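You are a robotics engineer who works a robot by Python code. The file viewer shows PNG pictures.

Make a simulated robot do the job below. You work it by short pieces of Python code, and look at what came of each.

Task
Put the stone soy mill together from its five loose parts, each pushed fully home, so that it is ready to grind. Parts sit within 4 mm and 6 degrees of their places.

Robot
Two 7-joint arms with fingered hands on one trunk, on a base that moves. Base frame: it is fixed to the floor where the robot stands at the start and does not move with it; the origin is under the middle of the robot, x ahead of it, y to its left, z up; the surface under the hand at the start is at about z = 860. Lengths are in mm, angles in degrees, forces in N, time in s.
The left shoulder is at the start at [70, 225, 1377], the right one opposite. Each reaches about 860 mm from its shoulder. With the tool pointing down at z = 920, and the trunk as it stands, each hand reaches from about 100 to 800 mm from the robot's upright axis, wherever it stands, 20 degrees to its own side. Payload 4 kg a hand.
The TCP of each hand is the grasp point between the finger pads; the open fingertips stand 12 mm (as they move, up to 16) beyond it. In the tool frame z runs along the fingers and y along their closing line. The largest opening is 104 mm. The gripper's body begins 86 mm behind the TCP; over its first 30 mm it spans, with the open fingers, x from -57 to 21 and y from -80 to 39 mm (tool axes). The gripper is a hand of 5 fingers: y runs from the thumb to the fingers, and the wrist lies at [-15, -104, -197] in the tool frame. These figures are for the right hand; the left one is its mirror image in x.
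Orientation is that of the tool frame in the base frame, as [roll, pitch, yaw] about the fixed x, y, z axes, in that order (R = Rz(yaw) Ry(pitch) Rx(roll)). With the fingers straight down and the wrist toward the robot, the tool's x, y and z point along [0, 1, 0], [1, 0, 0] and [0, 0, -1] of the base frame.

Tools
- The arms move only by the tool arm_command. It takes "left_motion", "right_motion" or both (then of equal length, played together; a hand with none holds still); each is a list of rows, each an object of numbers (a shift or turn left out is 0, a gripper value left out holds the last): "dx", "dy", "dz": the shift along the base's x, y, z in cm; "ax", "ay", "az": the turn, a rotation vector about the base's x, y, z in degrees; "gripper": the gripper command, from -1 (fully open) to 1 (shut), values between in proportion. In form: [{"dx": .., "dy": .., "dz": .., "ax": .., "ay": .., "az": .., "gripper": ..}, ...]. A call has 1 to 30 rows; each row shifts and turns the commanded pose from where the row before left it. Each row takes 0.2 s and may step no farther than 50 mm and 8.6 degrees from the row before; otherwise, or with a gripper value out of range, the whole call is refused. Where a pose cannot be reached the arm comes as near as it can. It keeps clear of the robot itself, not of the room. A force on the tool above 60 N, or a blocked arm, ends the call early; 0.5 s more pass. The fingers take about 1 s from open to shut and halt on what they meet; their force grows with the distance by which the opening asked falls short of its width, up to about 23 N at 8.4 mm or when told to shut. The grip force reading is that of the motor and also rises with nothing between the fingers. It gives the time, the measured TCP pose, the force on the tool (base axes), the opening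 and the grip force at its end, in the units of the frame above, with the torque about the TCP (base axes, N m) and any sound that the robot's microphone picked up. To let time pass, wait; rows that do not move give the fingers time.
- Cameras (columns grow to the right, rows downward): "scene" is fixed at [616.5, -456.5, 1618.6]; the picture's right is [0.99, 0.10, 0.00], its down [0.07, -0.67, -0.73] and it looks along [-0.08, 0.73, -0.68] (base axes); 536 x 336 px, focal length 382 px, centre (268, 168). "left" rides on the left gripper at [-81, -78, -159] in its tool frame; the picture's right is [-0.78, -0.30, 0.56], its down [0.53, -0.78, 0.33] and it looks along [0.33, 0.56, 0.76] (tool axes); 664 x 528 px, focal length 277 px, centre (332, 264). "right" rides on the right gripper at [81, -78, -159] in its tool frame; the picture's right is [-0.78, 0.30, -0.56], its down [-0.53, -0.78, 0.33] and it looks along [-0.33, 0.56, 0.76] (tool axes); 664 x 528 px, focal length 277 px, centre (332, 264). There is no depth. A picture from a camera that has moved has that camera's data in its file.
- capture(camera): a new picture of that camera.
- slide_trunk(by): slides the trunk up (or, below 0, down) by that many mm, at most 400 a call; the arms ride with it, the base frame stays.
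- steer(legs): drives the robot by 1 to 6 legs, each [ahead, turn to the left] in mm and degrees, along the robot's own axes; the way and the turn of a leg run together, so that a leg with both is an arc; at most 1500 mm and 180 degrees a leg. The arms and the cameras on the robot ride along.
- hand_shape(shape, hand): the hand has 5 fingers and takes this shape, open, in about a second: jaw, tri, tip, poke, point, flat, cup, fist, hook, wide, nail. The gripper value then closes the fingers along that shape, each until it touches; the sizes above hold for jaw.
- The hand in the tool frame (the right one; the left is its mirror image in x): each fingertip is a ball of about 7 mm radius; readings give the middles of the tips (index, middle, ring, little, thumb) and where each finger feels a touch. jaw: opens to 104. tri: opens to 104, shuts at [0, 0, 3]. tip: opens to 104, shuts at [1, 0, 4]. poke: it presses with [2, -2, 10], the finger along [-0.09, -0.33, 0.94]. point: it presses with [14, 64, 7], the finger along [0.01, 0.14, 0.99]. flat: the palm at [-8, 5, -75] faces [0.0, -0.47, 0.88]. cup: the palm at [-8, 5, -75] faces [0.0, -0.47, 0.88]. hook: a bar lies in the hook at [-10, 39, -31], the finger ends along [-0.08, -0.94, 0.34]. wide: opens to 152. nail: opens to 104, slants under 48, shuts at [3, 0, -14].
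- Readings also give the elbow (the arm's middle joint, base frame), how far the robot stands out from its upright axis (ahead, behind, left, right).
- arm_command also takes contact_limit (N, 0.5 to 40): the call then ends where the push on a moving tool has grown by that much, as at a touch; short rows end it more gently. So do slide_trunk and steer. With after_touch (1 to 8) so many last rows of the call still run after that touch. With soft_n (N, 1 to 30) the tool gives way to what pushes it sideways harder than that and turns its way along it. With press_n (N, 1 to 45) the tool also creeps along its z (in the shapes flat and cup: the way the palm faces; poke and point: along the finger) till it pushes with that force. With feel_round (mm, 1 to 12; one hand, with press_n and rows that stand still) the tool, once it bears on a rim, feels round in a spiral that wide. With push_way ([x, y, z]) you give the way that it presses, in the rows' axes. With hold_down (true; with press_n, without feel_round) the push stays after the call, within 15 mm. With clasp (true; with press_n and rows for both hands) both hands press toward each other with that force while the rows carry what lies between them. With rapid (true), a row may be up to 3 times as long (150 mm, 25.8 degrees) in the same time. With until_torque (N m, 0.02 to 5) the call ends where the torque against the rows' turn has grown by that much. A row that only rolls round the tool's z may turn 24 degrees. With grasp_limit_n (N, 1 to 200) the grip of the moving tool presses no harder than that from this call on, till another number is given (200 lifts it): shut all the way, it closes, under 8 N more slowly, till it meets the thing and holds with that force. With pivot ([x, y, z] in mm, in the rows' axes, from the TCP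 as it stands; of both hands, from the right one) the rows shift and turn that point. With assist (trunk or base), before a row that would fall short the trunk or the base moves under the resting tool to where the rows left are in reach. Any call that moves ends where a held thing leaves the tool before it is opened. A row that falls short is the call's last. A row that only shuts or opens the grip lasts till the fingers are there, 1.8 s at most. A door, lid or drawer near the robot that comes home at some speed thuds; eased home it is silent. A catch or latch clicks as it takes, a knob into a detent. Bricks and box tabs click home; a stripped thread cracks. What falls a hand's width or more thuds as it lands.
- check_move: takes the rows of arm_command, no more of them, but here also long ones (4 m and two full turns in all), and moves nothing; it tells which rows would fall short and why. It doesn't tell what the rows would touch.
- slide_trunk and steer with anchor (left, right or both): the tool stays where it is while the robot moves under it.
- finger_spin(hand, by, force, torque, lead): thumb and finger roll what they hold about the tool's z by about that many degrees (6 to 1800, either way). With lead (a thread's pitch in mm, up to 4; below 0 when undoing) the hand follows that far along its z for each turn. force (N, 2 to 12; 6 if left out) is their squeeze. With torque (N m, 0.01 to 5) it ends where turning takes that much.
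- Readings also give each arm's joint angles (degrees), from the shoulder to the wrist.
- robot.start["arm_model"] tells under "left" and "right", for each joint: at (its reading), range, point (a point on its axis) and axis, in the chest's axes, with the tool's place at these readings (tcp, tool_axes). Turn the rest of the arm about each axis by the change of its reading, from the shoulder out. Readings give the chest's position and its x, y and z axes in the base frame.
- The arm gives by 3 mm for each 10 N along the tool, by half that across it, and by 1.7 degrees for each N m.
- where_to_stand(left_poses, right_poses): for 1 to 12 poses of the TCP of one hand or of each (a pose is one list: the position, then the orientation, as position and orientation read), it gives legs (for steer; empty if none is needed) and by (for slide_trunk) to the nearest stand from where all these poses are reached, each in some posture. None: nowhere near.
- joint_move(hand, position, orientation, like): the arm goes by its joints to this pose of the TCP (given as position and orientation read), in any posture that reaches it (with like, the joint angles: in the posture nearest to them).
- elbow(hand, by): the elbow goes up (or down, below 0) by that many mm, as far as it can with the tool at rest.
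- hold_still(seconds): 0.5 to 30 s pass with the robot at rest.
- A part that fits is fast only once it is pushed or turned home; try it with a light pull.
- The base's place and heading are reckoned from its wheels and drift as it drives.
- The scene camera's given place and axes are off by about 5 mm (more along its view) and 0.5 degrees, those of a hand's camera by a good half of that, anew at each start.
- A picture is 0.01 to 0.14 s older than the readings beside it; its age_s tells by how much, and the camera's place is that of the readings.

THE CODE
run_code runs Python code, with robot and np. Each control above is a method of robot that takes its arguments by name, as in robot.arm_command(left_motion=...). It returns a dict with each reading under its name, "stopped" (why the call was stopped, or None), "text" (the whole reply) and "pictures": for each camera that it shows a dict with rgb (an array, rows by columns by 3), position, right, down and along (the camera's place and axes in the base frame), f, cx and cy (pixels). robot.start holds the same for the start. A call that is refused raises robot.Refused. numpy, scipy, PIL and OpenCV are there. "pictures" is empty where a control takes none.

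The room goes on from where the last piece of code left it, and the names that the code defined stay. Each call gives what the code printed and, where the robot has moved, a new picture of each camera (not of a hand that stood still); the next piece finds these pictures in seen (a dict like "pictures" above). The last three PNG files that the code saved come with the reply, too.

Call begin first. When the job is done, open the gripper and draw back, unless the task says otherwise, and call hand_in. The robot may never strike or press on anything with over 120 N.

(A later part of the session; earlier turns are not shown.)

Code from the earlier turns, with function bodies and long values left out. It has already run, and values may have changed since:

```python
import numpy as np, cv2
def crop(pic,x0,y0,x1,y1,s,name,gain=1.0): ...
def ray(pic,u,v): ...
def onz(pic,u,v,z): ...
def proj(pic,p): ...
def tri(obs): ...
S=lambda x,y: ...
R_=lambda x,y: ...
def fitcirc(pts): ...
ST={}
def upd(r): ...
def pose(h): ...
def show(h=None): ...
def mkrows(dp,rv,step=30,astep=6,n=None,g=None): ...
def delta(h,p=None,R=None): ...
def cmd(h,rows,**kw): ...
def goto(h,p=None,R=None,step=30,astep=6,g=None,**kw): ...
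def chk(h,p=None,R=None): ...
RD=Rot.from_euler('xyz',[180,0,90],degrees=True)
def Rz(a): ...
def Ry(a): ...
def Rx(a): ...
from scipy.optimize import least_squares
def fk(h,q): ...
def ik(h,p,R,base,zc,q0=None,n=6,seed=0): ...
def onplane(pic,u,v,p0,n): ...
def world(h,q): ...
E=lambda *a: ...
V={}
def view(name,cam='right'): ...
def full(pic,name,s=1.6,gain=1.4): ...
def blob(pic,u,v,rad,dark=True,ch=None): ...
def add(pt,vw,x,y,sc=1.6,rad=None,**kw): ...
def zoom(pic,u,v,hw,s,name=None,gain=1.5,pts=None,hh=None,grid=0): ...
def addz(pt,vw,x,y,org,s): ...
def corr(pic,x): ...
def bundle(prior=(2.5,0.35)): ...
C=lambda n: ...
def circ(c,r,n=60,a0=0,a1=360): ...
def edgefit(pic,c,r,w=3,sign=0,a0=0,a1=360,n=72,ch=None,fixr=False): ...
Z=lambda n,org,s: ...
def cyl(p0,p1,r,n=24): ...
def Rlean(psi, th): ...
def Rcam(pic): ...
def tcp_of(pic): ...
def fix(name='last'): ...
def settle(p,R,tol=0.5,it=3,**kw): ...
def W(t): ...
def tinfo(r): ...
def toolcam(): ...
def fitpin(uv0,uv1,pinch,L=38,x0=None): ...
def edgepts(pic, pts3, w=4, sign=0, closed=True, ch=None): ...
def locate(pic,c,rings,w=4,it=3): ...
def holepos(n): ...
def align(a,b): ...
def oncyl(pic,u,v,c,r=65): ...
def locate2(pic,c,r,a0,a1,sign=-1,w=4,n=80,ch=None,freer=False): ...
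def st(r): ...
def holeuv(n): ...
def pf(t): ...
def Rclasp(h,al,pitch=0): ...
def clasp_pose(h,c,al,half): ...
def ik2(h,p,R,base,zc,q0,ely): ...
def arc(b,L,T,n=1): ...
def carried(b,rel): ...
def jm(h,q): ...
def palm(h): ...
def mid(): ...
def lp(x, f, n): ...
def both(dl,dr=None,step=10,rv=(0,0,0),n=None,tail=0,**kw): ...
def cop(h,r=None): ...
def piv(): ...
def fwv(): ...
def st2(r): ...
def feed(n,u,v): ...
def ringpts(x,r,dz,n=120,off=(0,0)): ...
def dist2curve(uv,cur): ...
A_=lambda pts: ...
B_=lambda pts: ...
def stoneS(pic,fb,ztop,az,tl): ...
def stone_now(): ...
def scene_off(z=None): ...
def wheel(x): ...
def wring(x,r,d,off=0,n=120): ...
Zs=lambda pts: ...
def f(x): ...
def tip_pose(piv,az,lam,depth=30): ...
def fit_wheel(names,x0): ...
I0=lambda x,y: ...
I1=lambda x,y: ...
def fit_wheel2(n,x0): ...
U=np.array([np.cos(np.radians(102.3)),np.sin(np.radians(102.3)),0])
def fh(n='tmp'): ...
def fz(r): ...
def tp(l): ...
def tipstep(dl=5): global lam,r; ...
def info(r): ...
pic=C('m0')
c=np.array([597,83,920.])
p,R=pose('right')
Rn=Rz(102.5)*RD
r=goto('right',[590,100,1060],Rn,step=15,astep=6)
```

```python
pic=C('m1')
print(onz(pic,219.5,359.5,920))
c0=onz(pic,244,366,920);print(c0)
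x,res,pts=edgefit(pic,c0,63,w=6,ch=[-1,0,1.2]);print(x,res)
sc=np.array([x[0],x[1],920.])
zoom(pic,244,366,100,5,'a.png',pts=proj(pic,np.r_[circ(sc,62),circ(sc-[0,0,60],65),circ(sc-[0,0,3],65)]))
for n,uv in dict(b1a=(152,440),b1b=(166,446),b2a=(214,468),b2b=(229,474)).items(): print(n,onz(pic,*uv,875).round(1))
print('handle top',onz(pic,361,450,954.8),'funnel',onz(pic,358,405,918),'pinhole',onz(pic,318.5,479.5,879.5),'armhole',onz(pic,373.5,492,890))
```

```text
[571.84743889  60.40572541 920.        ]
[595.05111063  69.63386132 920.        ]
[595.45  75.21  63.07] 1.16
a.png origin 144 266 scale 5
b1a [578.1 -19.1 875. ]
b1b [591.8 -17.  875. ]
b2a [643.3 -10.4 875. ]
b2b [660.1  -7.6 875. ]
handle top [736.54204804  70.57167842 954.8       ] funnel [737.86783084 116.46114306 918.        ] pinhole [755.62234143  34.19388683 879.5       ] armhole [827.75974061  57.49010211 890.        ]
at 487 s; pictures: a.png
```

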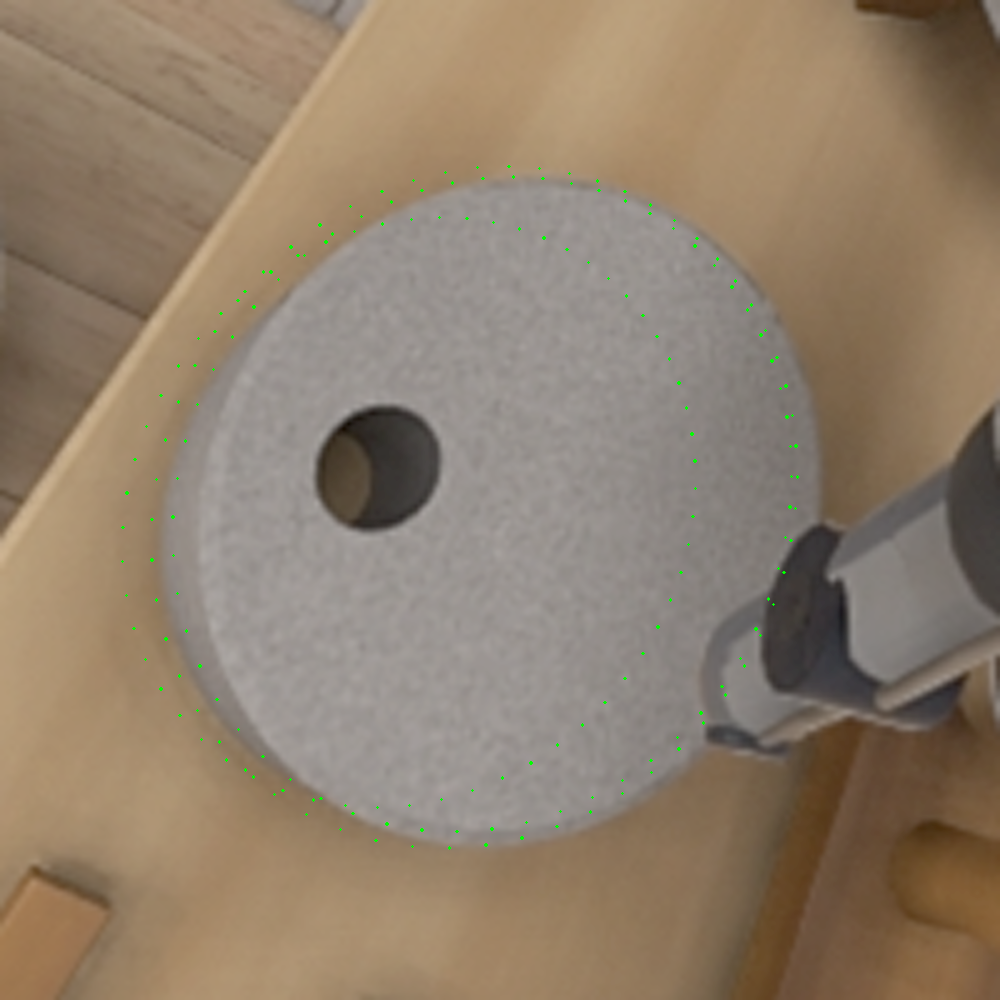

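```python
pic=C('m1')
top=np.array([(822,480),(540,178),(490,846),(740,270),(640,795),(380,830),(650,203)])/5+[144,266]
bot=np.array([(160,540),(178,440)])/5+[144,266]
def ff(x):
    return np.r_[dist2curve(top,proj(pic,circ([x[0],x[1],917],65,120))),dist2curve(bot,proj(pic,circ([x[0],x[1],862],65,120)))]
s_=least_squares(ff,[599,74]);print(s_.x,s_.fun.round(1))
sc=np.array([*s_.x,920.])
zoom(pic,244,366,100,5,'a.png',pts=proj(pic,np.r_[circ(sc,62),circ(sc-[0,0,60],65),circ(sc-[0,0,3],65)]))
fh=onz(pic,219.5,359.5,920);d_=fh-sc;print(fh,np.linalg.norm(d_),np.degrees(np.arctan2(d_[1],d_[0])))
pic0=C('m0');zoom(pic0,400,260,260,2,'b.png',pts=proj(pic0,np.r_[circ(sc,62),circ([672.9,334.5,975.7],65)]))
```

```text
[601.0856534   78.24042505] [ 0.1 -0.9 -0.4 -1.  -1.2 -0.3 -0.9 -0.6 -0.4]
a.png origin 144 266 scale 5
[571.84743889  60.40572541 920.        ] 34.24835323461193 -148.617681877624
b.png origin 140 0 scale 2
at 487 s; pictures: a.png, b.png
```

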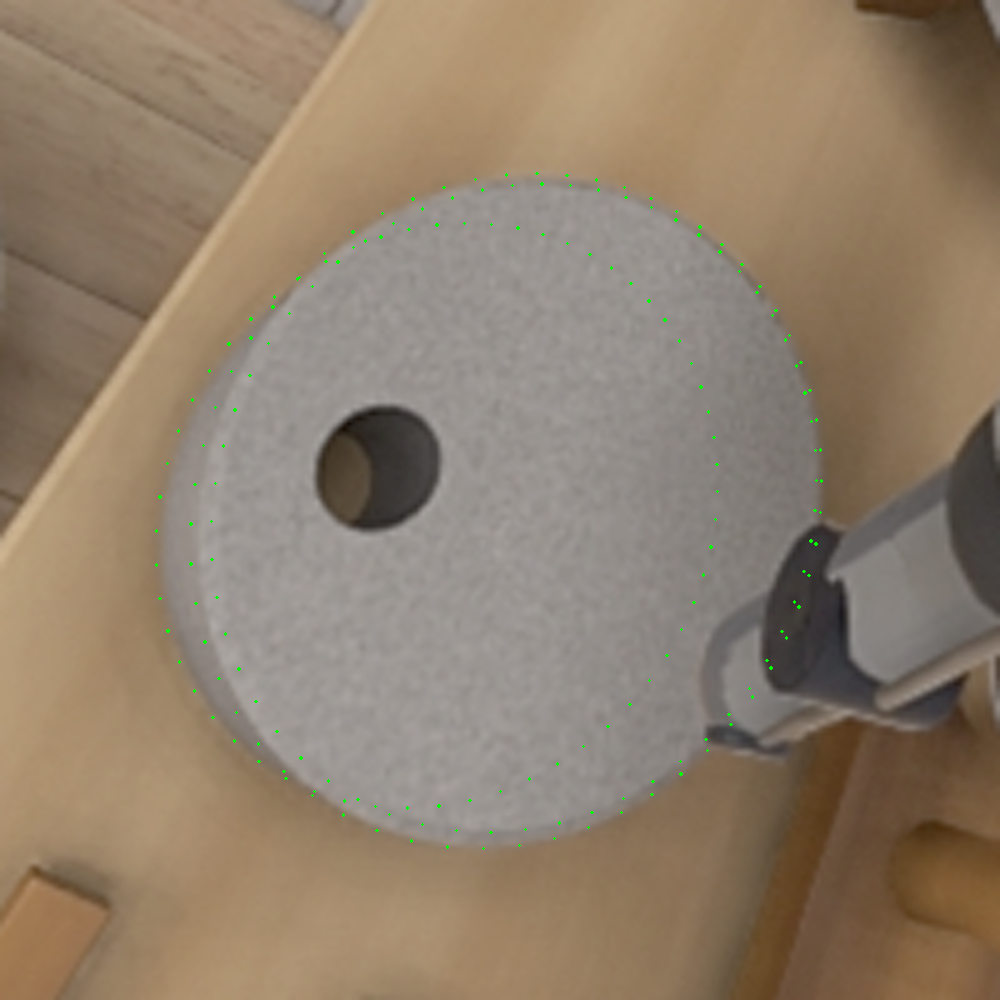

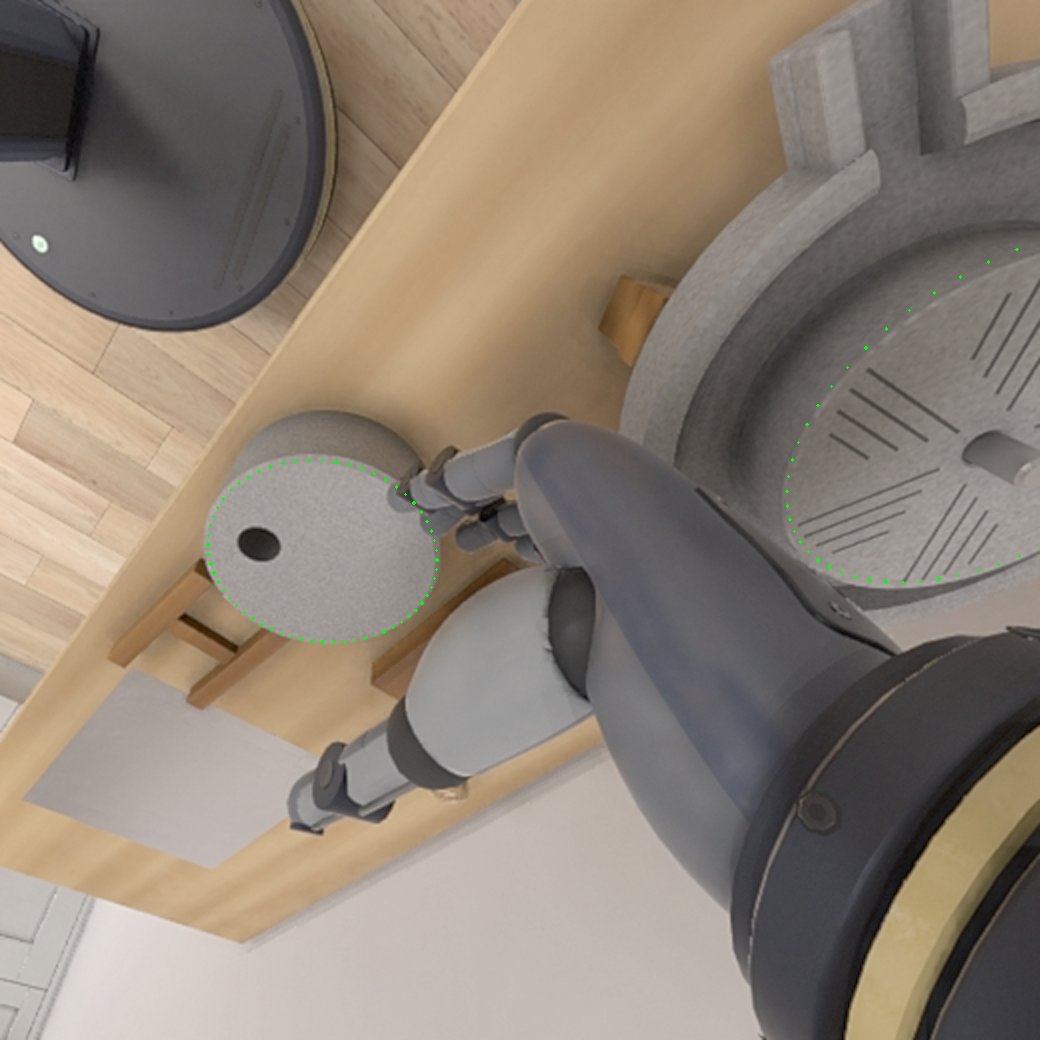

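```python
SC=np.array([601.1,78.2,920.]);BED=np.array([672.9,334.5,975.7])
base=ST['robot x, y, heading'];print(base)
def plan(al,dz,ely=335,base=base):
    fw=np.array([np.cos(np.radians(al)),np.sin(np.radians(al)),0])
    for h in ['left','right']:
        q=[5,19,-42,94,90,17,18]
        for t in [0,0.33,0.66,1]:
            c=SC*(1-t)+BED*t+11*fw;c[2]=927
            p,R=clasp_pose(h,c,al,62)
            q,err,pts=ik2(h,p,R,base,927+dz,q,ely)
            el=Rz(base[2]).apply(pts[0])+[base[0],base[1],927+dz]
            print(h,t,q,err,'elbow',el.round(),'wall',round(406.7-(-0.182*el[0]+0.983*el[1])))
for al,dz in [(25,368),(25,430),(30,400)]:
    print('---',al,dz);plan(al,dz)
```

```text
[237.8, -47.7, 24.4]
--- 25 368
left 0 [ -1.9  22.4 -56.4 101.7  88.2  33.6  14.8] 0.0 elbow [164. 287. 983.] wall 155
left 0.33 [ -5.7  21.6 -37.4  99.5  74.1  16.4  30.4] 0.0 elbow [149. 280. 984.] wall 159
left 0.66 [ -3.   20.9 -24.4  93.1  16.5   8.2  91.3] 0.0 elbow [165. 287. 983.] wall 154
left 1 [  3.9  20.4 -14.6  81.9 -36.7  16.2 146.6] 0.0 elbow [200. 303. 986.] wall 145
right 0 [-16.4  21.4 -33.4 105.8  58.1  14.9  40.8] 0.0 elbow [ 374. -354.  992.] wall 822
right 0.33 [  7.6  22.4 -57.8  95.6  93.3  31.3  17.7] 0.0 elbow [ 487. -302.  988.] wall 793
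right 0.66 [ 37.2  15.7 -90.   81.1 113.8  51.6  25. ] 0.5 elbow [ 601. -207. 1038.] wall 719
right 1 [ 42.6   0.8 -90.   59.9 114.6  46.4  31.1] 2.1 elbow [ 591. -118. 1052.] wall 630
--- 25 430
left 0 [  6.6  22.7 -69.1  87.6  82.4  44.5  30.5] 0.0 elbow [ 202.  304. 1048.] wall 145
left 0.33 [ -0.6  21.9 -45.3  85.4  58.3  26.6  50.6] 0.0 elbow [ 172.  290. 1046.] wall 153
left 0.66 [  1.3  21.3 -31.9  78.8  25.1  20.6  85.2] 0.0 elbow [ 185.  296. 1046.] wall 149
left 1 [  8.3  20.8 -22.8  66.6  -6.8  24.9 118.5] 0.0 elbow [ 221.  312. 1052.] wall 140
right 0 [-11.5  21.7 -39.5  91.7  45.4  25.2  56.7] 0.0 elbow [ 397. -343. 1049.] wall 816
right 0.33 [ 19.   22.8 -76.9  81.4  89.9  45.6  35.1] 0.0 elbow [ 536. -280. 1064.] wall 780
right 0.66 [ 33.1  10.6 -90.   66.  102.1  50.3  37.9] 1.1 elbow [ 574. -187. 1082.] wall 695
right 1 [ 38.3  -6.3 -90.   40.8  99.7  45.   47.7] 4.0 elbow [ 555.  -89. 1102.] wall 595
--- 30 400
left 0 [  4.5  22.7 -67.5  94.5  89.5  47.8  19.9] 0.0 elbow [ 192.  300. 1017.] wall 147
left 0.33 [ -3.2  21.9 -44.   93.2  74.6  27.6  32.2] 0.0 elbow [ 160.  285. 1015.] wall 156
left 0.66 [ -1.8  21.2 -30.   87.5  48.4  16.6  60.5] 0.0 elbow [ 170.  289. 1015.] wall 153
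left 1 [  4.4  20.7 -19.9  76.8   0.8  16.  110.2] 0.0 elbow [ 201.  304. 1018.] wall 145
right 0 [-13.9  21.4 -33.4  98.1  27.6  16.   72.8] 0.0 elbow [ 386. -348. 1021.] wall 819
right 0.33 [  9.8  22.4 -59.7  88.   79.2  28.3  34.6] 0.0 elbow [ 497. -298. 1022.] wall 790
right 0.66 [ 36.   14.5 -90.   73.2 103.7  45.6  35.8] 0.7 elbow [ 594. -202. 1065.] wall 714
right 1 [ 41.2  -1.4 -90.   50.4 101.6  40.9  44.5] 2.6 elbow [ 581. -109. 1079.] wall 619
at 487 s; pictures: none, as the robot has not moved
```

```python
r=upd(robot.hand_shape(shape='poke',hand='right'));print(r['right_fingertips'])
Rn=Rz(20)*RD
FH=np.array([571.8,60.4,920.])
PK=np.array([2,-2,10.])
pt=FH-Rn.apply([2,0,3.])+[0,0,40]
r=goto('right',[pt[0],pt[1],1040],Rn,step=15,astep=7);print(r['right_joint angles'],r['right_position'],r['right_orientation'],r['right_elbow'])
r=goto('right',pt,Rn,step=20);print(r['right_joint angles'],r['right_position'],r['right_orientation'],r['right_fingertips'])
view('a');pic=C('a');zoom(pic,332,300,160,3,'a.png',pts=proj(pic,np.r_[circ(FH,11.75,24),circ(SC,62),[W(r['right_fingertips'][0])]]))
```

```text
[[2.2, 3.5, 3.8], [-9.8, -3.1, -42.1], [-24.2, -6.5, -51.8], [-38.3, -9.6, -56.0], [11.8, 0.5, -38.5]]
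[37.4, 23.1, -77.1, 135.0, 5.7, -114.9, 84.0] [571.4, 60.4, 1041.1] [-179.8, -0.2, 109.8] [617.5, -247.2, 1127.7]
[32.3, 26.9, -83.2, 126.3, -2.1, -101.7, 87.2] [574.2, 57.8, 963.8] [179.7, -0.2, 109.8] [[2.3, -1.9, 2.0], [-9.1, -3.4, -46.9], [-24.3, -7.5, -55.2], [-37.4, -7.3, -61.2], [5.7, -3.0, -40.7]]
a.png origin 172 140 scale 3
at 493 s; pictures: scene, right, a.png
```

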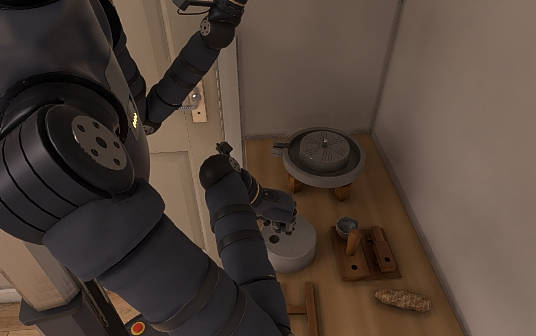

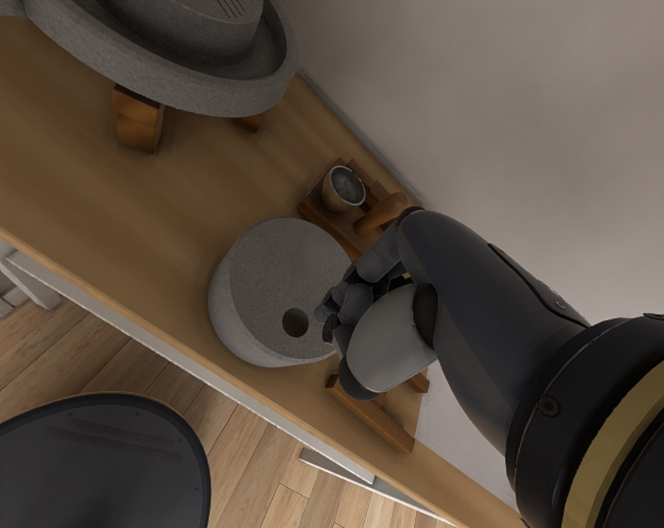

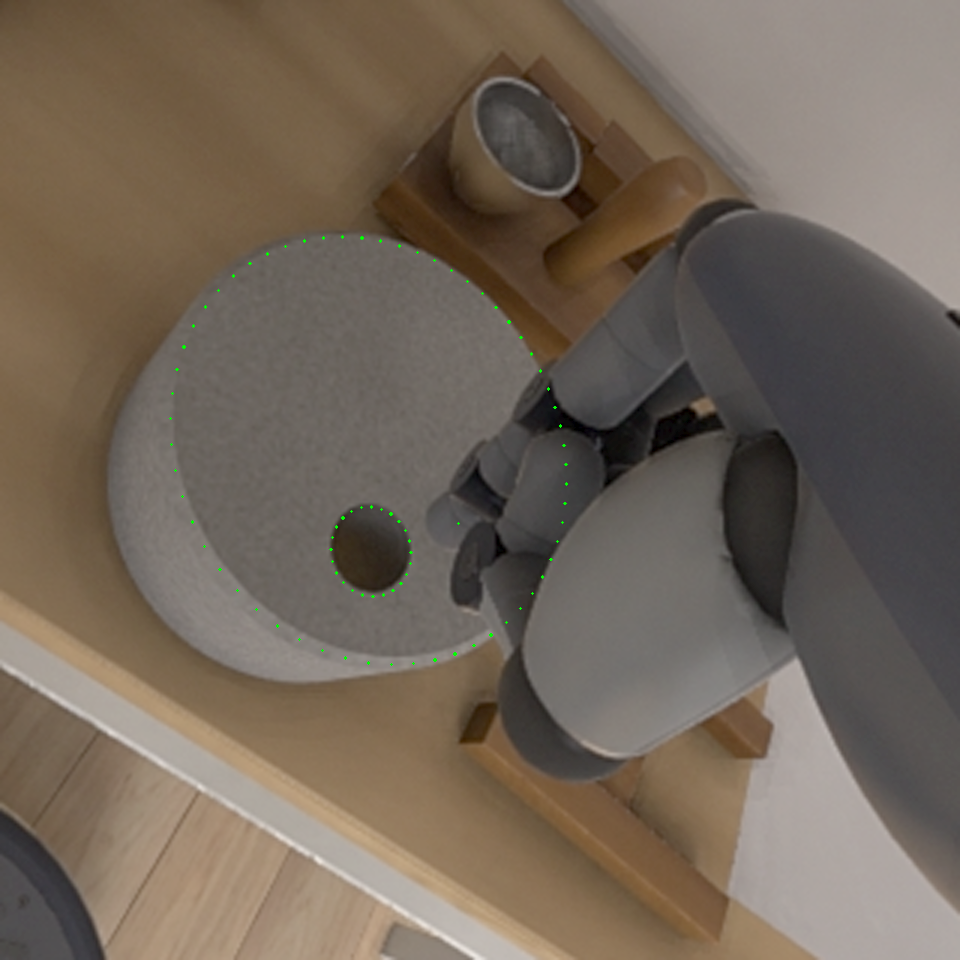

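```python
p,R=pose('right')
tip=np.array([2.3,-1.9,2.0])
tgt=FH+np.array([-1.5,0,0])-R.apply(tip);tgt[2]=935
r=goto('right',tgt,Rn,step=15)
tgt[2]=911
r=goto('right',tgt,Rn,step=6,contact_limit=5);st(r)
if not r['stopped']:
    dd=np.array([np.cos(np.radians(158)),np.sin(np.radians(158)),0])
    for i in range(4):
        r=cmd('right',mkrows(dd*6.5,[0,0,0],n=2)+[{}]*2);st(r)
view('a');pic=C('a');zoom(pic,332,300,160,3,'a.png',pts=proj(pic,np.r_[circ(FH,11.75,24),circ(SC,62),[W(r['right_fingertips'][0])]]))
```

```text
495.4 [573.0, 59.2, 911.6] [-179.7, -0.2, 109.7] None [0.03, 0.0, 0.02] 0.0 0.0 None None
496.2 [566.3, 60.8, 911.3] [-179.7, -0.2, 109.7] [-0.28, 0.09, -0.07] [0.01, -0.04, -0.01] 0.0 0.1 None None
497.2 [560.8, 63.4, 912.4] [-179.7, -0.2, 109.7] [-0.15, -0.38, 0.05] [0.0, -0.03, 0.01] 0.0 0.1 None None
498.1 [553.4, 68.0, 911.7] [-179.7, -0.2, 109.7] [0.13, 0.1, -0.31] [-0.02, 0.0, 0.02] 0.0 0.0 None None
499.1 [548.5, 68.5, 910.9] [-179.7, -0.2, 109.7] [0.0, -0.08, 0.24] [-0.02, -0.02, -0.03] 0.0 0.1 None None
a.png origin 172 140 scale 3
at 499 s; pictures: scene, right, a.png
```

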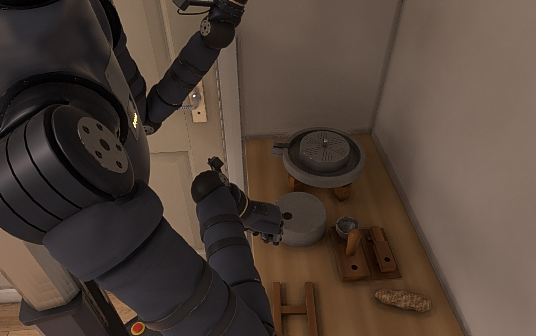

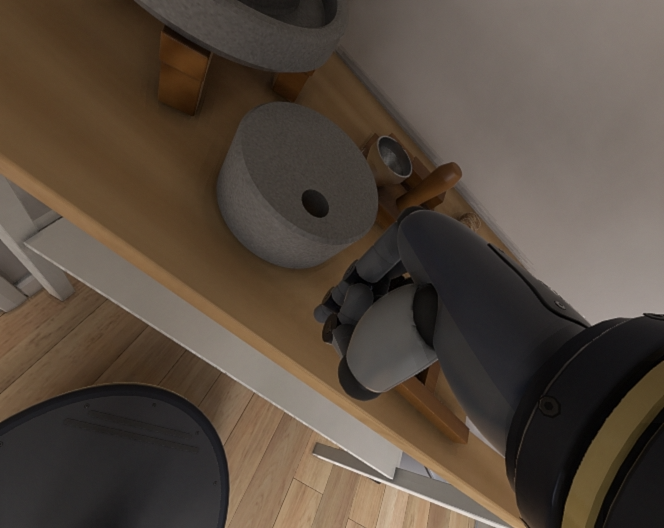

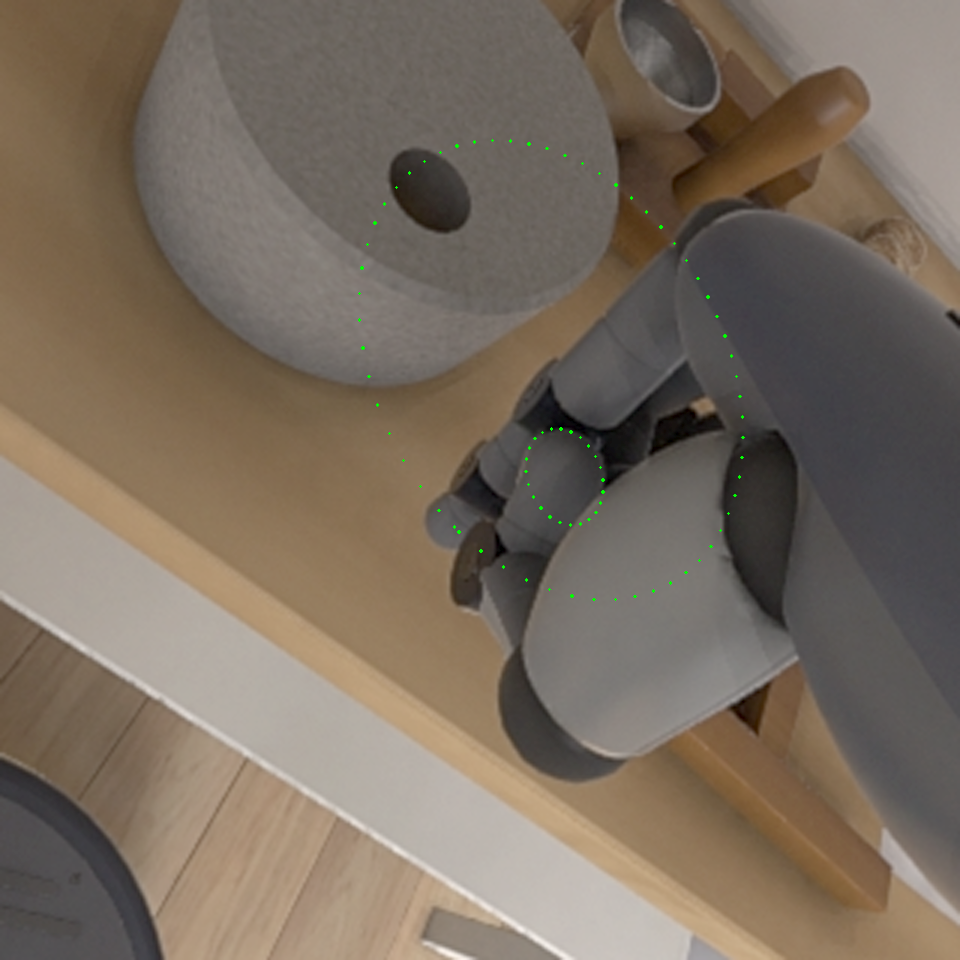

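```python
print(r['text'])
pic=C('a');print('hole',onz(pic,172+429/3,140+190/3,920))
p,R=pose('right')
r=goto('right',p+[0,0,90],Rn,step=20);st(r)
r=goto('right',[610,100,1010],Rn,step=20);st(r)
view('m2');full(V['m2'],'a.png')
s=robot.capture(camera='scene')['pictures']['scene'];zoom(s,320,230,100,5,'b.png')
```

```text
time_s: 499.1
left_position: [533.9, 313.2, 1483.7]
left_orientation: [45.5, 28.3, 42.8]
left_contact_force: [-0.1, 0.5, 0.6]
left_mean force: [0.06, 0.5, 0.24]
left_ft_torque: [0.0, 0.01, 0.01]
left_finger_gap: 16.0
left_finger_force: 0.0
left_shape: cup
left_fingertips: [[-15.2, 71.9, -4.3], [8.7, 79.9, 2.0], [34.8, 72.8, -5.1], [58.3, 54.4, -20.1], [-53.9, 40.2, -35.6]]
left_joint angles: [5.0, 17.1, -3.1, 140.1, 74.1, 16.9, 7.7]
left_elbow: [214.5, 293.5, 1057.3]
right_position: [548.5, 68.5, 910.9]
right_orientation: [-179.7, -0.2, 109.7]
right_contact_force: [0.1, -0.7, -0.4]
right_mean force: [0.0, -0.08, 0.24]
right_ft_torque: [-0.02, -0.02, -0.03]
right_finger_gap: 0.0
right_finger_force: 0.1
right_shape: poke
right_fingertips: [[2.3, -1.9, 2.0], [-9.1, -3.4, -46.9], [-24.3, -7.5, -55.2], [-37.4, -7.3, -61.2], [5.7, -3.0, -40.7]]
right_joint angles: [28.4, 24.0, -87.6, 118.6, -7.5, -96.9, 90.9]
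right_elbow: [576.8, -268.5, 1099.7]
right joints allow a turn about the tool's z of: [50.0, -100.0]
trunk travel left (down, up): [-867.0, 73.0]
robot x, y, heading: [237.8, -47.7, 24.4]
stands out: [470.0, 270.0, 383.0, 400.0]
chest position: [238.0, -46.8, 1371.9]
chest axes: [[0.9116, 0.4112, -0.0001], [-0.4112, 0.9116, 0.0], [0.0001, 0.0, 1.0]]
hole [596.12612747 133.86743437 920.        ]
500.5 [548.5, 67.4, 1002.5] [179.7, -0.1, 110.2] None [0.01, 0.02, -0.02] 0.0 0.0 None None
501.9 [609.3, 102.0, 1009.0] [-179.7, 0.3, 110.3] None [-0.01, 0.02, -0.01] 0.0 0.1 None None
b.png origin 220 130 scale 5
at 502 s; pictures: scene, right, a.png, b.png
```

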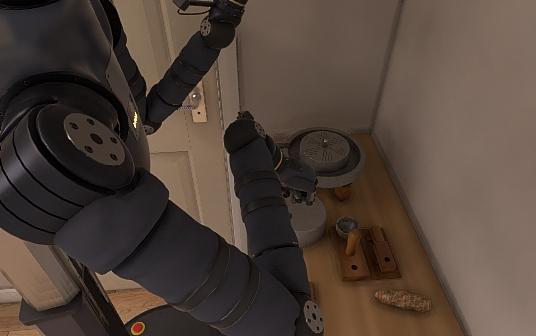

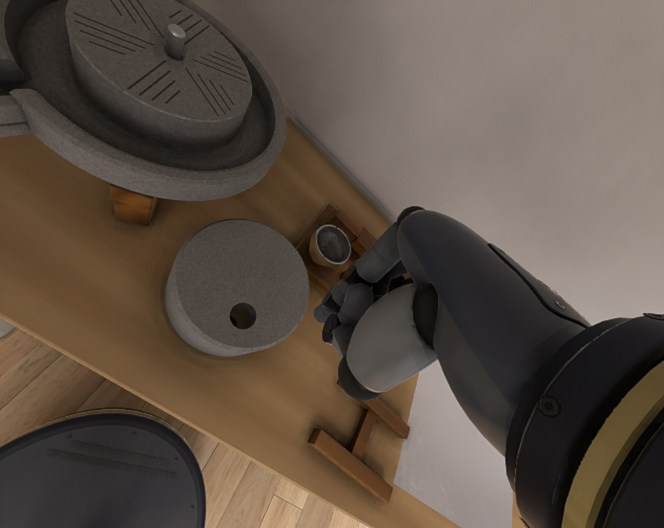

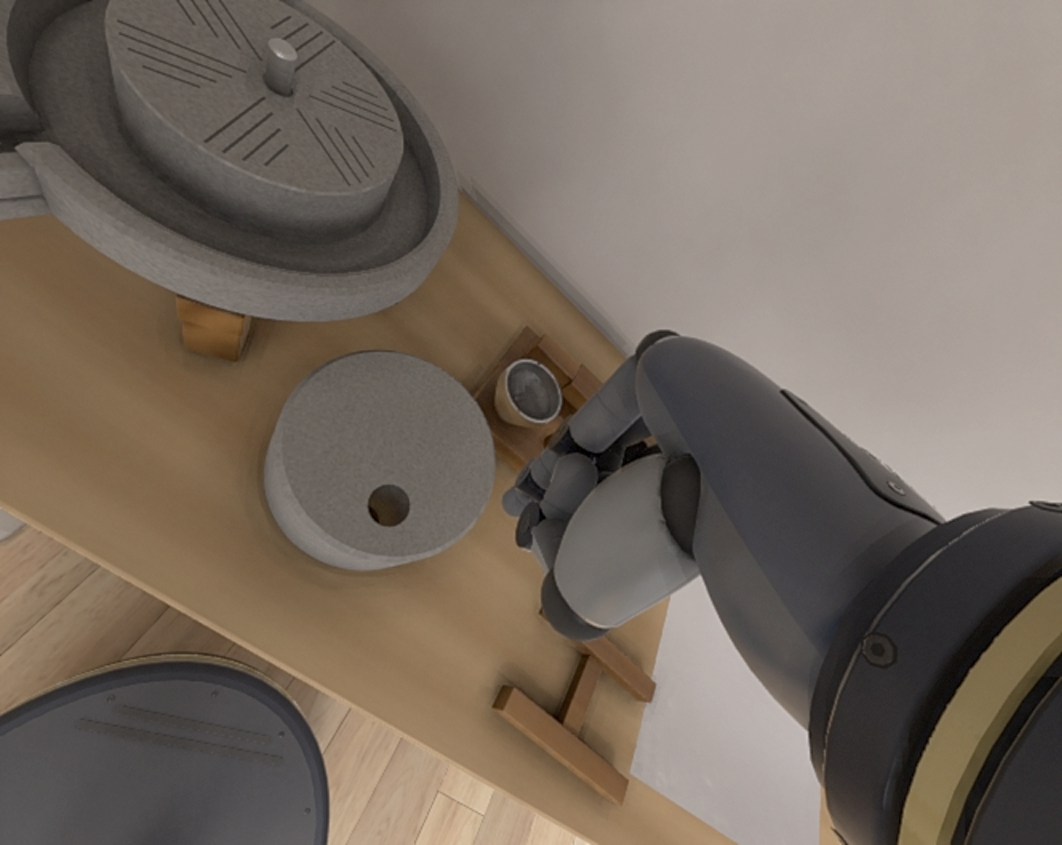

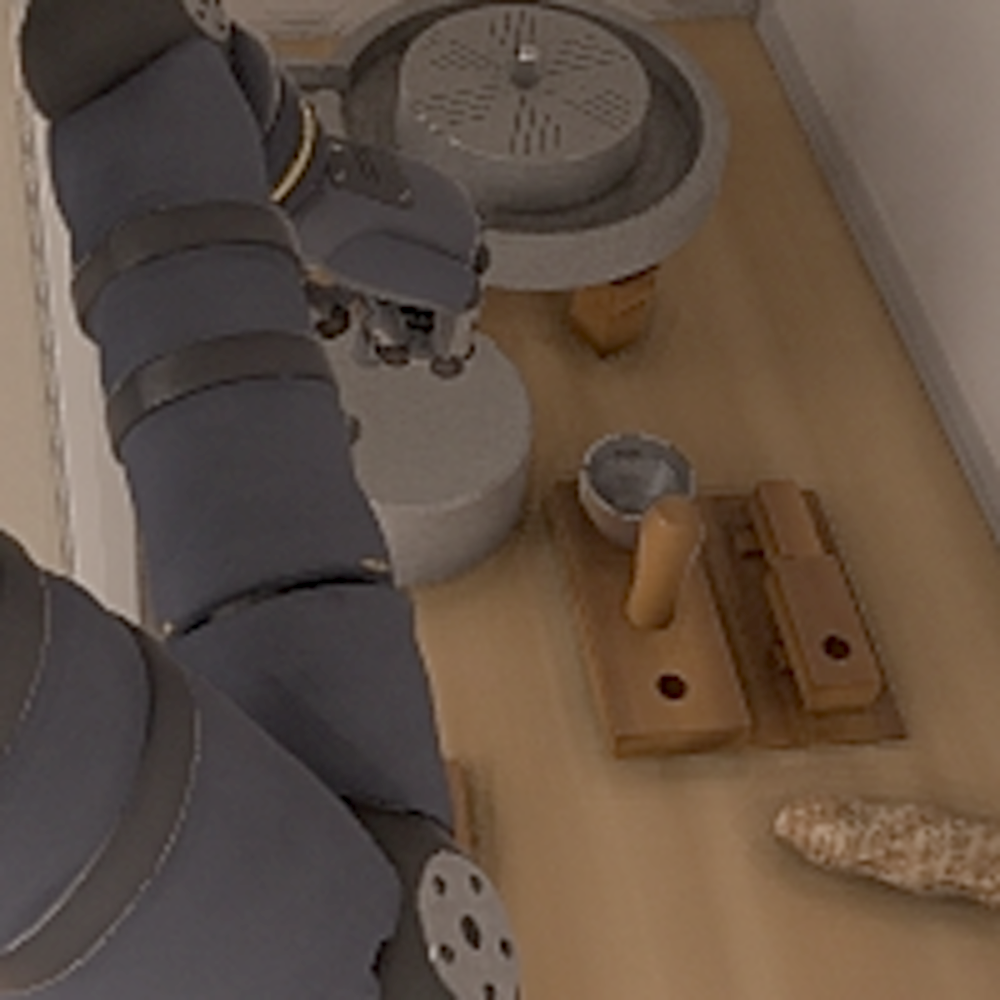

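```python
pic=C('m2')
FH=onz(pic,389/1.6,505/1.6,920);print(FH)
x,res,pts=edgefit(pic,FH,11.75,w=3,sign=1);print(x,res);FH=np.array([x[0],x[1],920.])
b_,res=locate(pic,BED,[(64.9,0,-1,90)]);print('bed',b_,res)
p,R=pose('right')
tgt=FH+np.array([-1.0,0,0])-R.apply(tip);tgt[2]=960
r=goto('right',tgt,Rn,step=15)
tgt[2]=938
r=goto('right',tgt,Rn,step=10);st(r)
view('a');pic=C('a');zoom(pic,332,300,160,3,'a.png',pts=proj(pic,np.r_[circ(FH,11.75,24),[W(r['right_fingertips'][0])]]))
```

```text
[595.02072951 132.93133515 920.        ]
[595.09 132.67  11.63] 0.09
bed [675.78890233 335.06165284 975.99828693] 0.1986166271300695
504.1 [597.1, 132.4, 937.3] [179.7, 0.0, 110.1] None [-0.01, -0.02, 0.04] 0.0 0.0 None None
a.png origin 172 140 scale 3
at 504 s; pictures: scene, right, a.png
```

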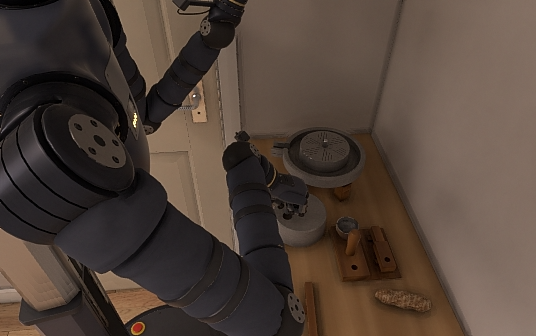

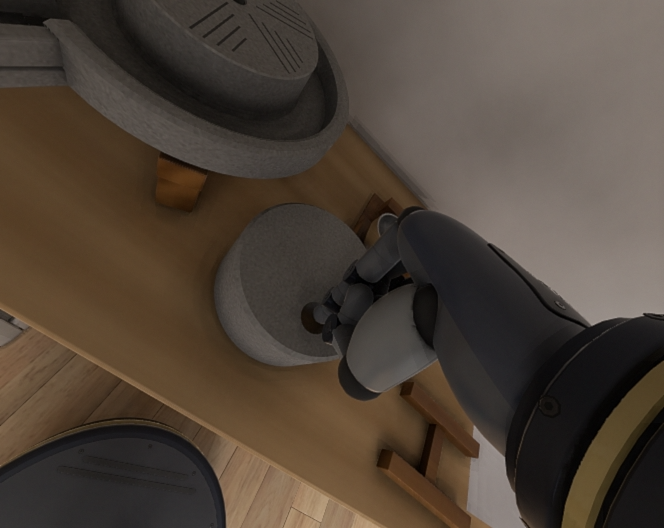

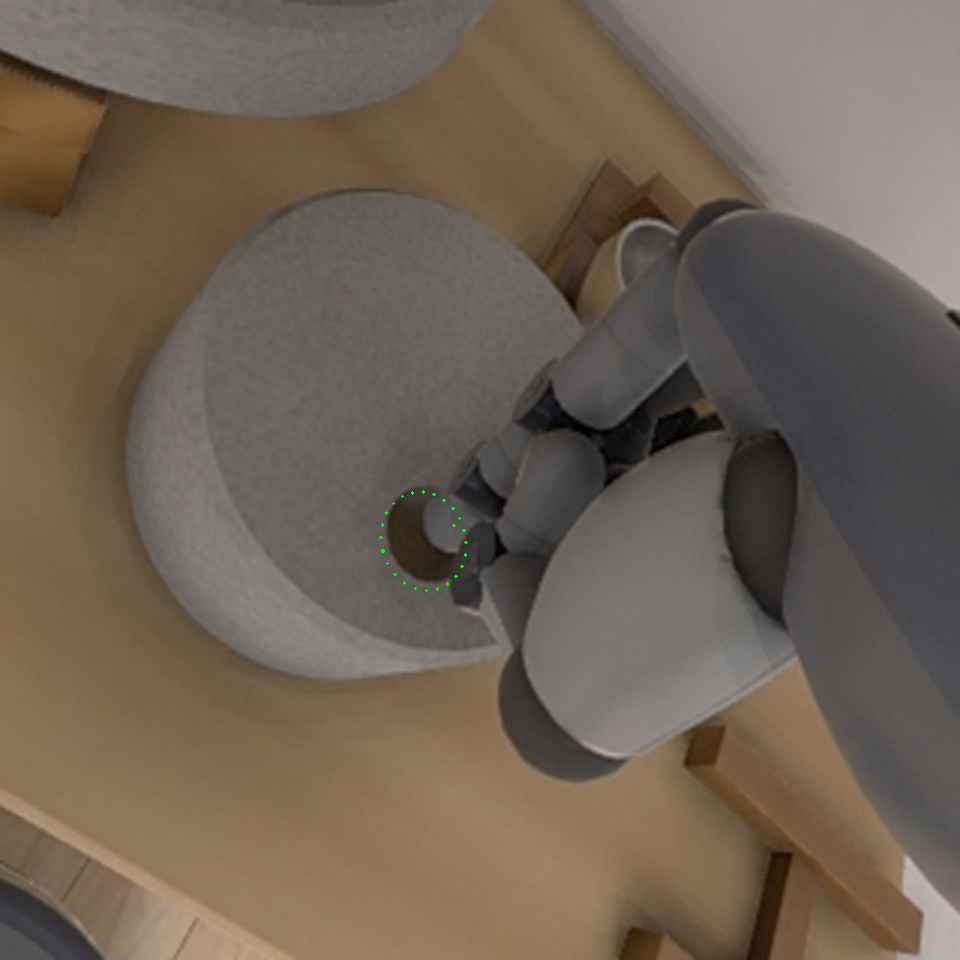

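```python
r=cmd('right',mkrows([1.0,0,-27],[0,0,0],n=5),contact_limit=5);st(r)
if not r['stopped']:
    dd=np.array([567-596,59-133,0.]);L=np.linalg.norm(dd);dd/=L
    for i in range(3):
        r=cmd('right',mkrows(dd*9,[0,0,0],n=3)+[{}]*2);st(r);print(r['right_fingertips'][0])
view('a');pic=C('a');zoom(pic,332,300,160,3,'a.png',pts=proj(pic,np.r_[circ(FH,11.75,24),[W(r['right_fingertips'][0])]]))
```

```text
505.7 [598.2, 132.9, 909.6] [179.8, -0.1, 110.2] None [0.02, 0.01, -0.01] 0.0 0.1 None None
507.3 [595.1, 124.1, 909.5] [179.8, 0.0, 110.1] [0.29, 1.42, -0.02] [0.02, 0.02, 0.0] 0.0 0.1 [[-3.8, -0.7, 4.2], None, None, None, None] None
[1.8, 2.0, 4.3]
508.8 [591.8, 118.5, 911.4] [179.6, -0.4, 110.3] [0.91, 6.77, 1.01] [0.04, -0.01, 0.01] 0.0 0.0 [[-2.3, 1.3, 4.5], None, None, None, None] None
[2.6, 3.7, 3.8]
510.4 [592.1, 108.5, 910.4] [179.5, -0.1, 110.0] [4.04, 6.89, -0.01] [0.04, -0.03, 0.03] 0.0 0.0 [[-1.8, -1.7, 2.9], None, None, None, None] None
[2.4, 1.2, 3.7]
a.png origin 172 140 scale 3
at 510 s; pictures: scene, right, a.png
```

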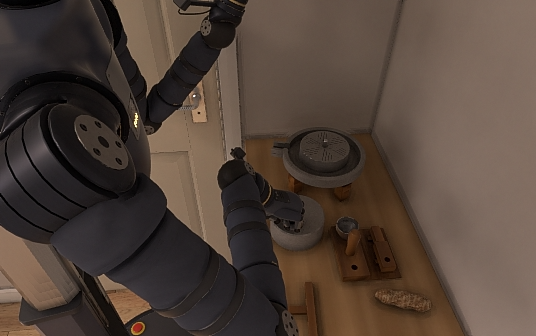

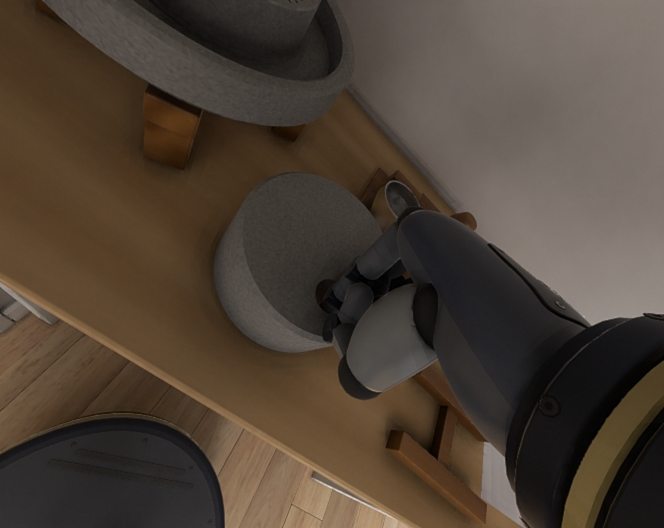

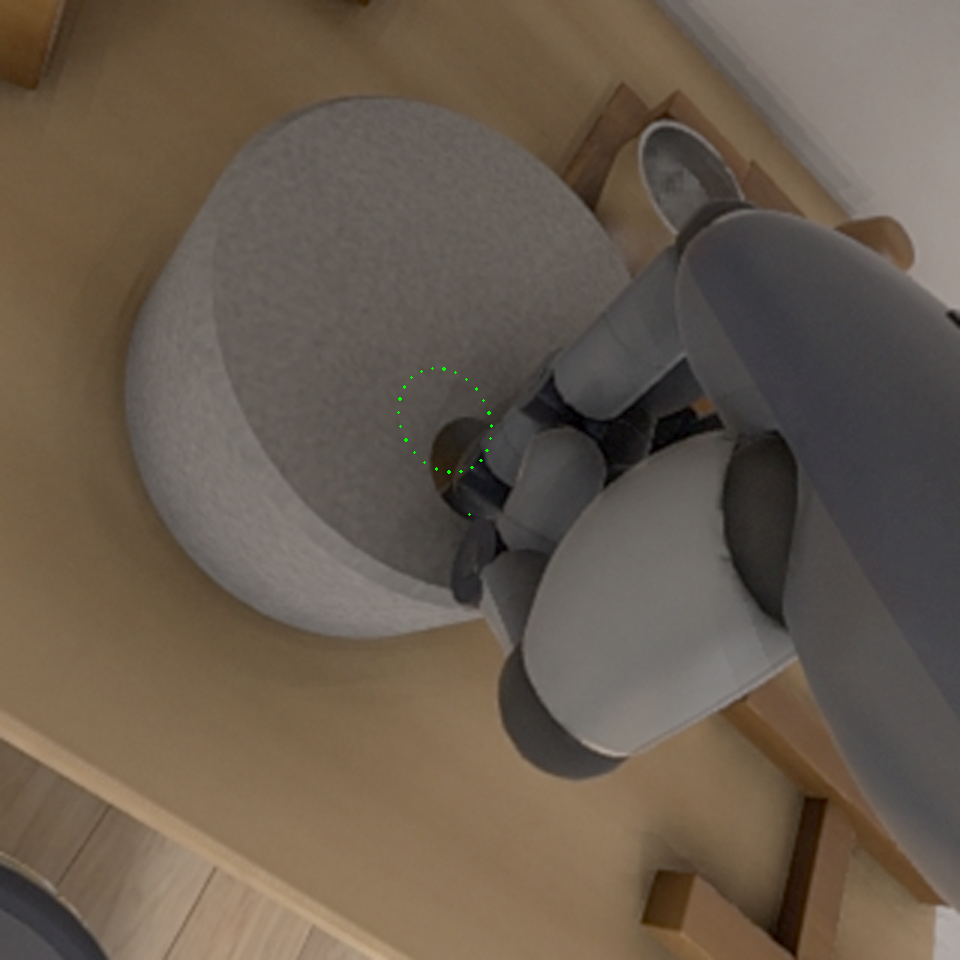

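```python
p,R=pose('right')
tg=np.array([567-1,59-7.5,p[2]])
dd=tg-p;L=np.linalg.norm(dd)
for i in range(3):
    r=cmd('right',mkrows(dd/3,[0,0,0],n=6)+[{}]*2);st(r)
r=cmd('right',mkrows(-dd/L*7,[0,0,0],n=2)+[{}]*2);st(r)
r=cmd('right',mkrows([0,0,30],[0,0,0],n=5)+[{}]*2);st(r)
r=goto('right',[600,50,1000],Rn,step=20);st(r)
view('m3');full(V['m3'],'a.png')
```

```text
512.5 [582.3, 89.8, 909.4] [179.5, 0.1, 110.0] [5.17, 4.93, -0.69] [0.01, -0.04, 0.01] 0.0 0.1 [[1.9, -5.3, 2.2], None, None, None, None] None
514.6 [572.0, 70.9, 910.1] [179.6, 0.0, 110.1] [4.21, 5.44, -0.02] [-0.01, -0.06, 0.05] 0.0 0.0 [[0.6, -8.3, 0.6], None, None, None, None] None
516.7 [563.5, 52.1, 910.0] [179.5, -0.1, 110.1] [3.81, 6.52, -0.26] [0.02, -0.03, -0.01] 0.0 0.0 [[2.2, -7.6, 1.9], None, None, None, None] None
518.0 [563.3, 56.6, 908.3] [179.8, 0.0, 110.2] [1.06, 0.72, -0.45] [0.02, 0.0, 0.02] 0.0 0.0 None None
519.5 [564.9, 56.2, 940.5] [179.7, -0.1, 110.2] [0.16, 0.49, -0.07] [-0.01, 0.01, 0.02] 0.0 0.0 None None
520.8 [600.0, 48.7, 999.4] [179.7, -0.1, 110.2] None [-0.04, -0.06, 0.02] 0.0 0.0 None None
at 521 s; pictures: scene, right, a.png
```

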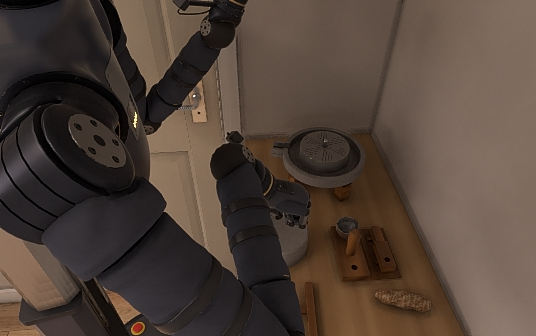

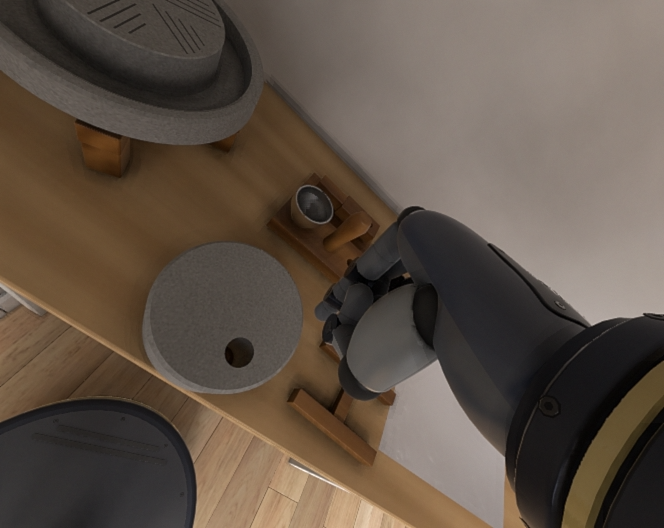

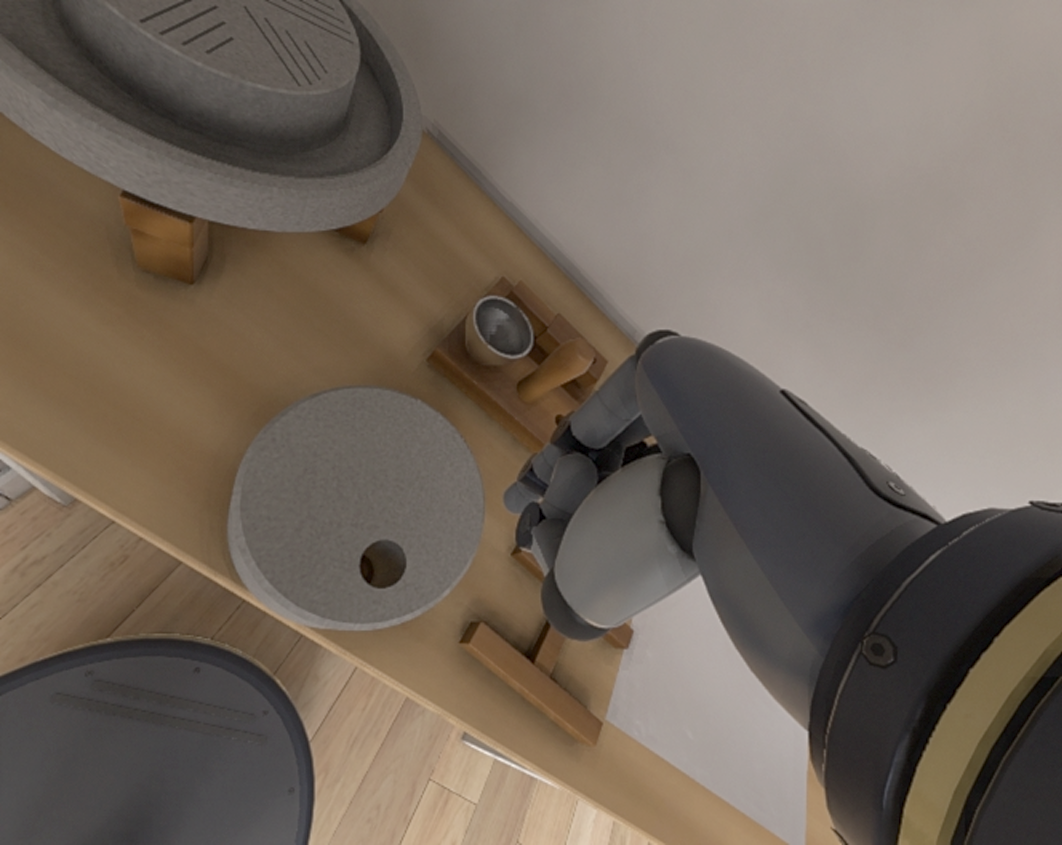

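```python
pic=C('m3')
FH=onz(pic,383/1.6,564/1.6,920)
x,res,pts=edgefit(pic,FH,11.75,w=3,sign=1);print(x,res);FH=np.array([x[0],x[1],920.])
c0=FH+35*np.array([np.cos(np.radians(52)),np.sin(np.radians(52)),0])
x,res,pts=edgefit(pic,c0-[0,0,3],65,w=7,sign=-1,ch=[-1,0,1.2],a0=-80,a1=110,fixr=True);print(x,res)
SC=np.array([x[0],x[1],920.]);d_=FH-SC;print(np.linalg.norm(d_),np.degrees(np.arctan2(d_[1],d_[0])))
zoom(pic,224,318,100,5,'a.png',pts=proj(pic,np.r_[circ(SC,62),circ(SC-[0,0,60],65),circ(SC-[0,0,3],65)]))
BED=np.array([675.0,335.0,975.7])
plan(27,400);plan(27,370)
print(ST['right_joint angles'],ST['left_joint angles'])
```

```text
[559.75  60.98  11.67] 0.09
[580.03  88.33  65.  ] 0.19
34.04850804367203 -126.55690102404972
a.png origin 124 218 scale 5
left 0 [ -6.1  22.3 -54.3  97.3  76.8  35.4  25.4] 0.0 elbow [ 143.  277. 1016.] wall 160
left 0.33 [ -7.1  21.6 -38.   94.5  61.4  21.3  43.2] 0.0 elbow [ 142.  277. 1016.] wall 160
left 0.66 [ -2.7  21.1 -27.   87.3  27.5  14.6  80.7] 0.0 elbow [ 166.  288. 1015.] wall 154
left 1 [  5.6  20.6 -19.1  75.1 -12.1  18.2 122.8] 0.0 elbow [ 208.  307. 1019.] wall 143
right 0 [-14.1  21.6 -39.2  99.2  50.4  20.6  48.8] 0.0 elbow [ 384. -349. 1021.] wall 820
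right 0.33 [ 13.1  22.6 -67.7  88.7  88.9  37.4  27.6] 0.0 elbow [ 511. -292. 1025.] wall 786
right 0.66 [ 35.   13.1 -90.   73.6 106.5  49.   32.2] 0.8 elbow [ 588. -197. 1060.] wall 708
right 1 [ 40.8  -2.1 -90.   50.4 105.   43.4  41.4] 2.7 elbow [ 577. -106. 1078.] wall 616
left 0 [ -8.7  22.2 -50.9 103.9  82.2  31.7  17. ] 0.0 elbow [131. 272. 987.] wall 163
left 0.33 [ -9.   21.5 -35.1 101.   71.6  17.1  31.6] 0.0 elbow [133. 273. 987.] wall 163
left 0.66 [ -4.4  20.9 -23.9  93.9  28.3   8.8  79.2] 0.0 elbow [158. 284. 985.] wall 156
left 1 [  3.8  20.4 -15.7  82.  -28.3  13.9 138.5] 0.0 elbow [200. 303. 988.] wall 145
right 0 [-16.2  21.5 -36.7 105.8  58.6  16.   39.2] 0.0 elbow [ 374. -354.  994.] wall 822
right 0.33 [  9.   22.5 -60.8  95.3  93.1  32.   18.5] 0.0 elbow [ 493. -300.  991.] wall 791
right 0.66 [ 37.1  15.4 -90.   80.4 112.3  49.7  26.1] 0.6 elbow [ 600. -205. 1039.] wall 718
right 1 [ 42.9   1.  -90.   58.8 112.3  44.1  33.6] 2.0 elbow [ 594. -118. 1055.] wall 631
[35.2, 29.9, -77.9, 130.8, 3.7, -103.4, 83.5] [5.0, 17.2, -3.2, 140.1, 73.9, 17.1, 7.8]
at 521 s; pictures: a.png
```

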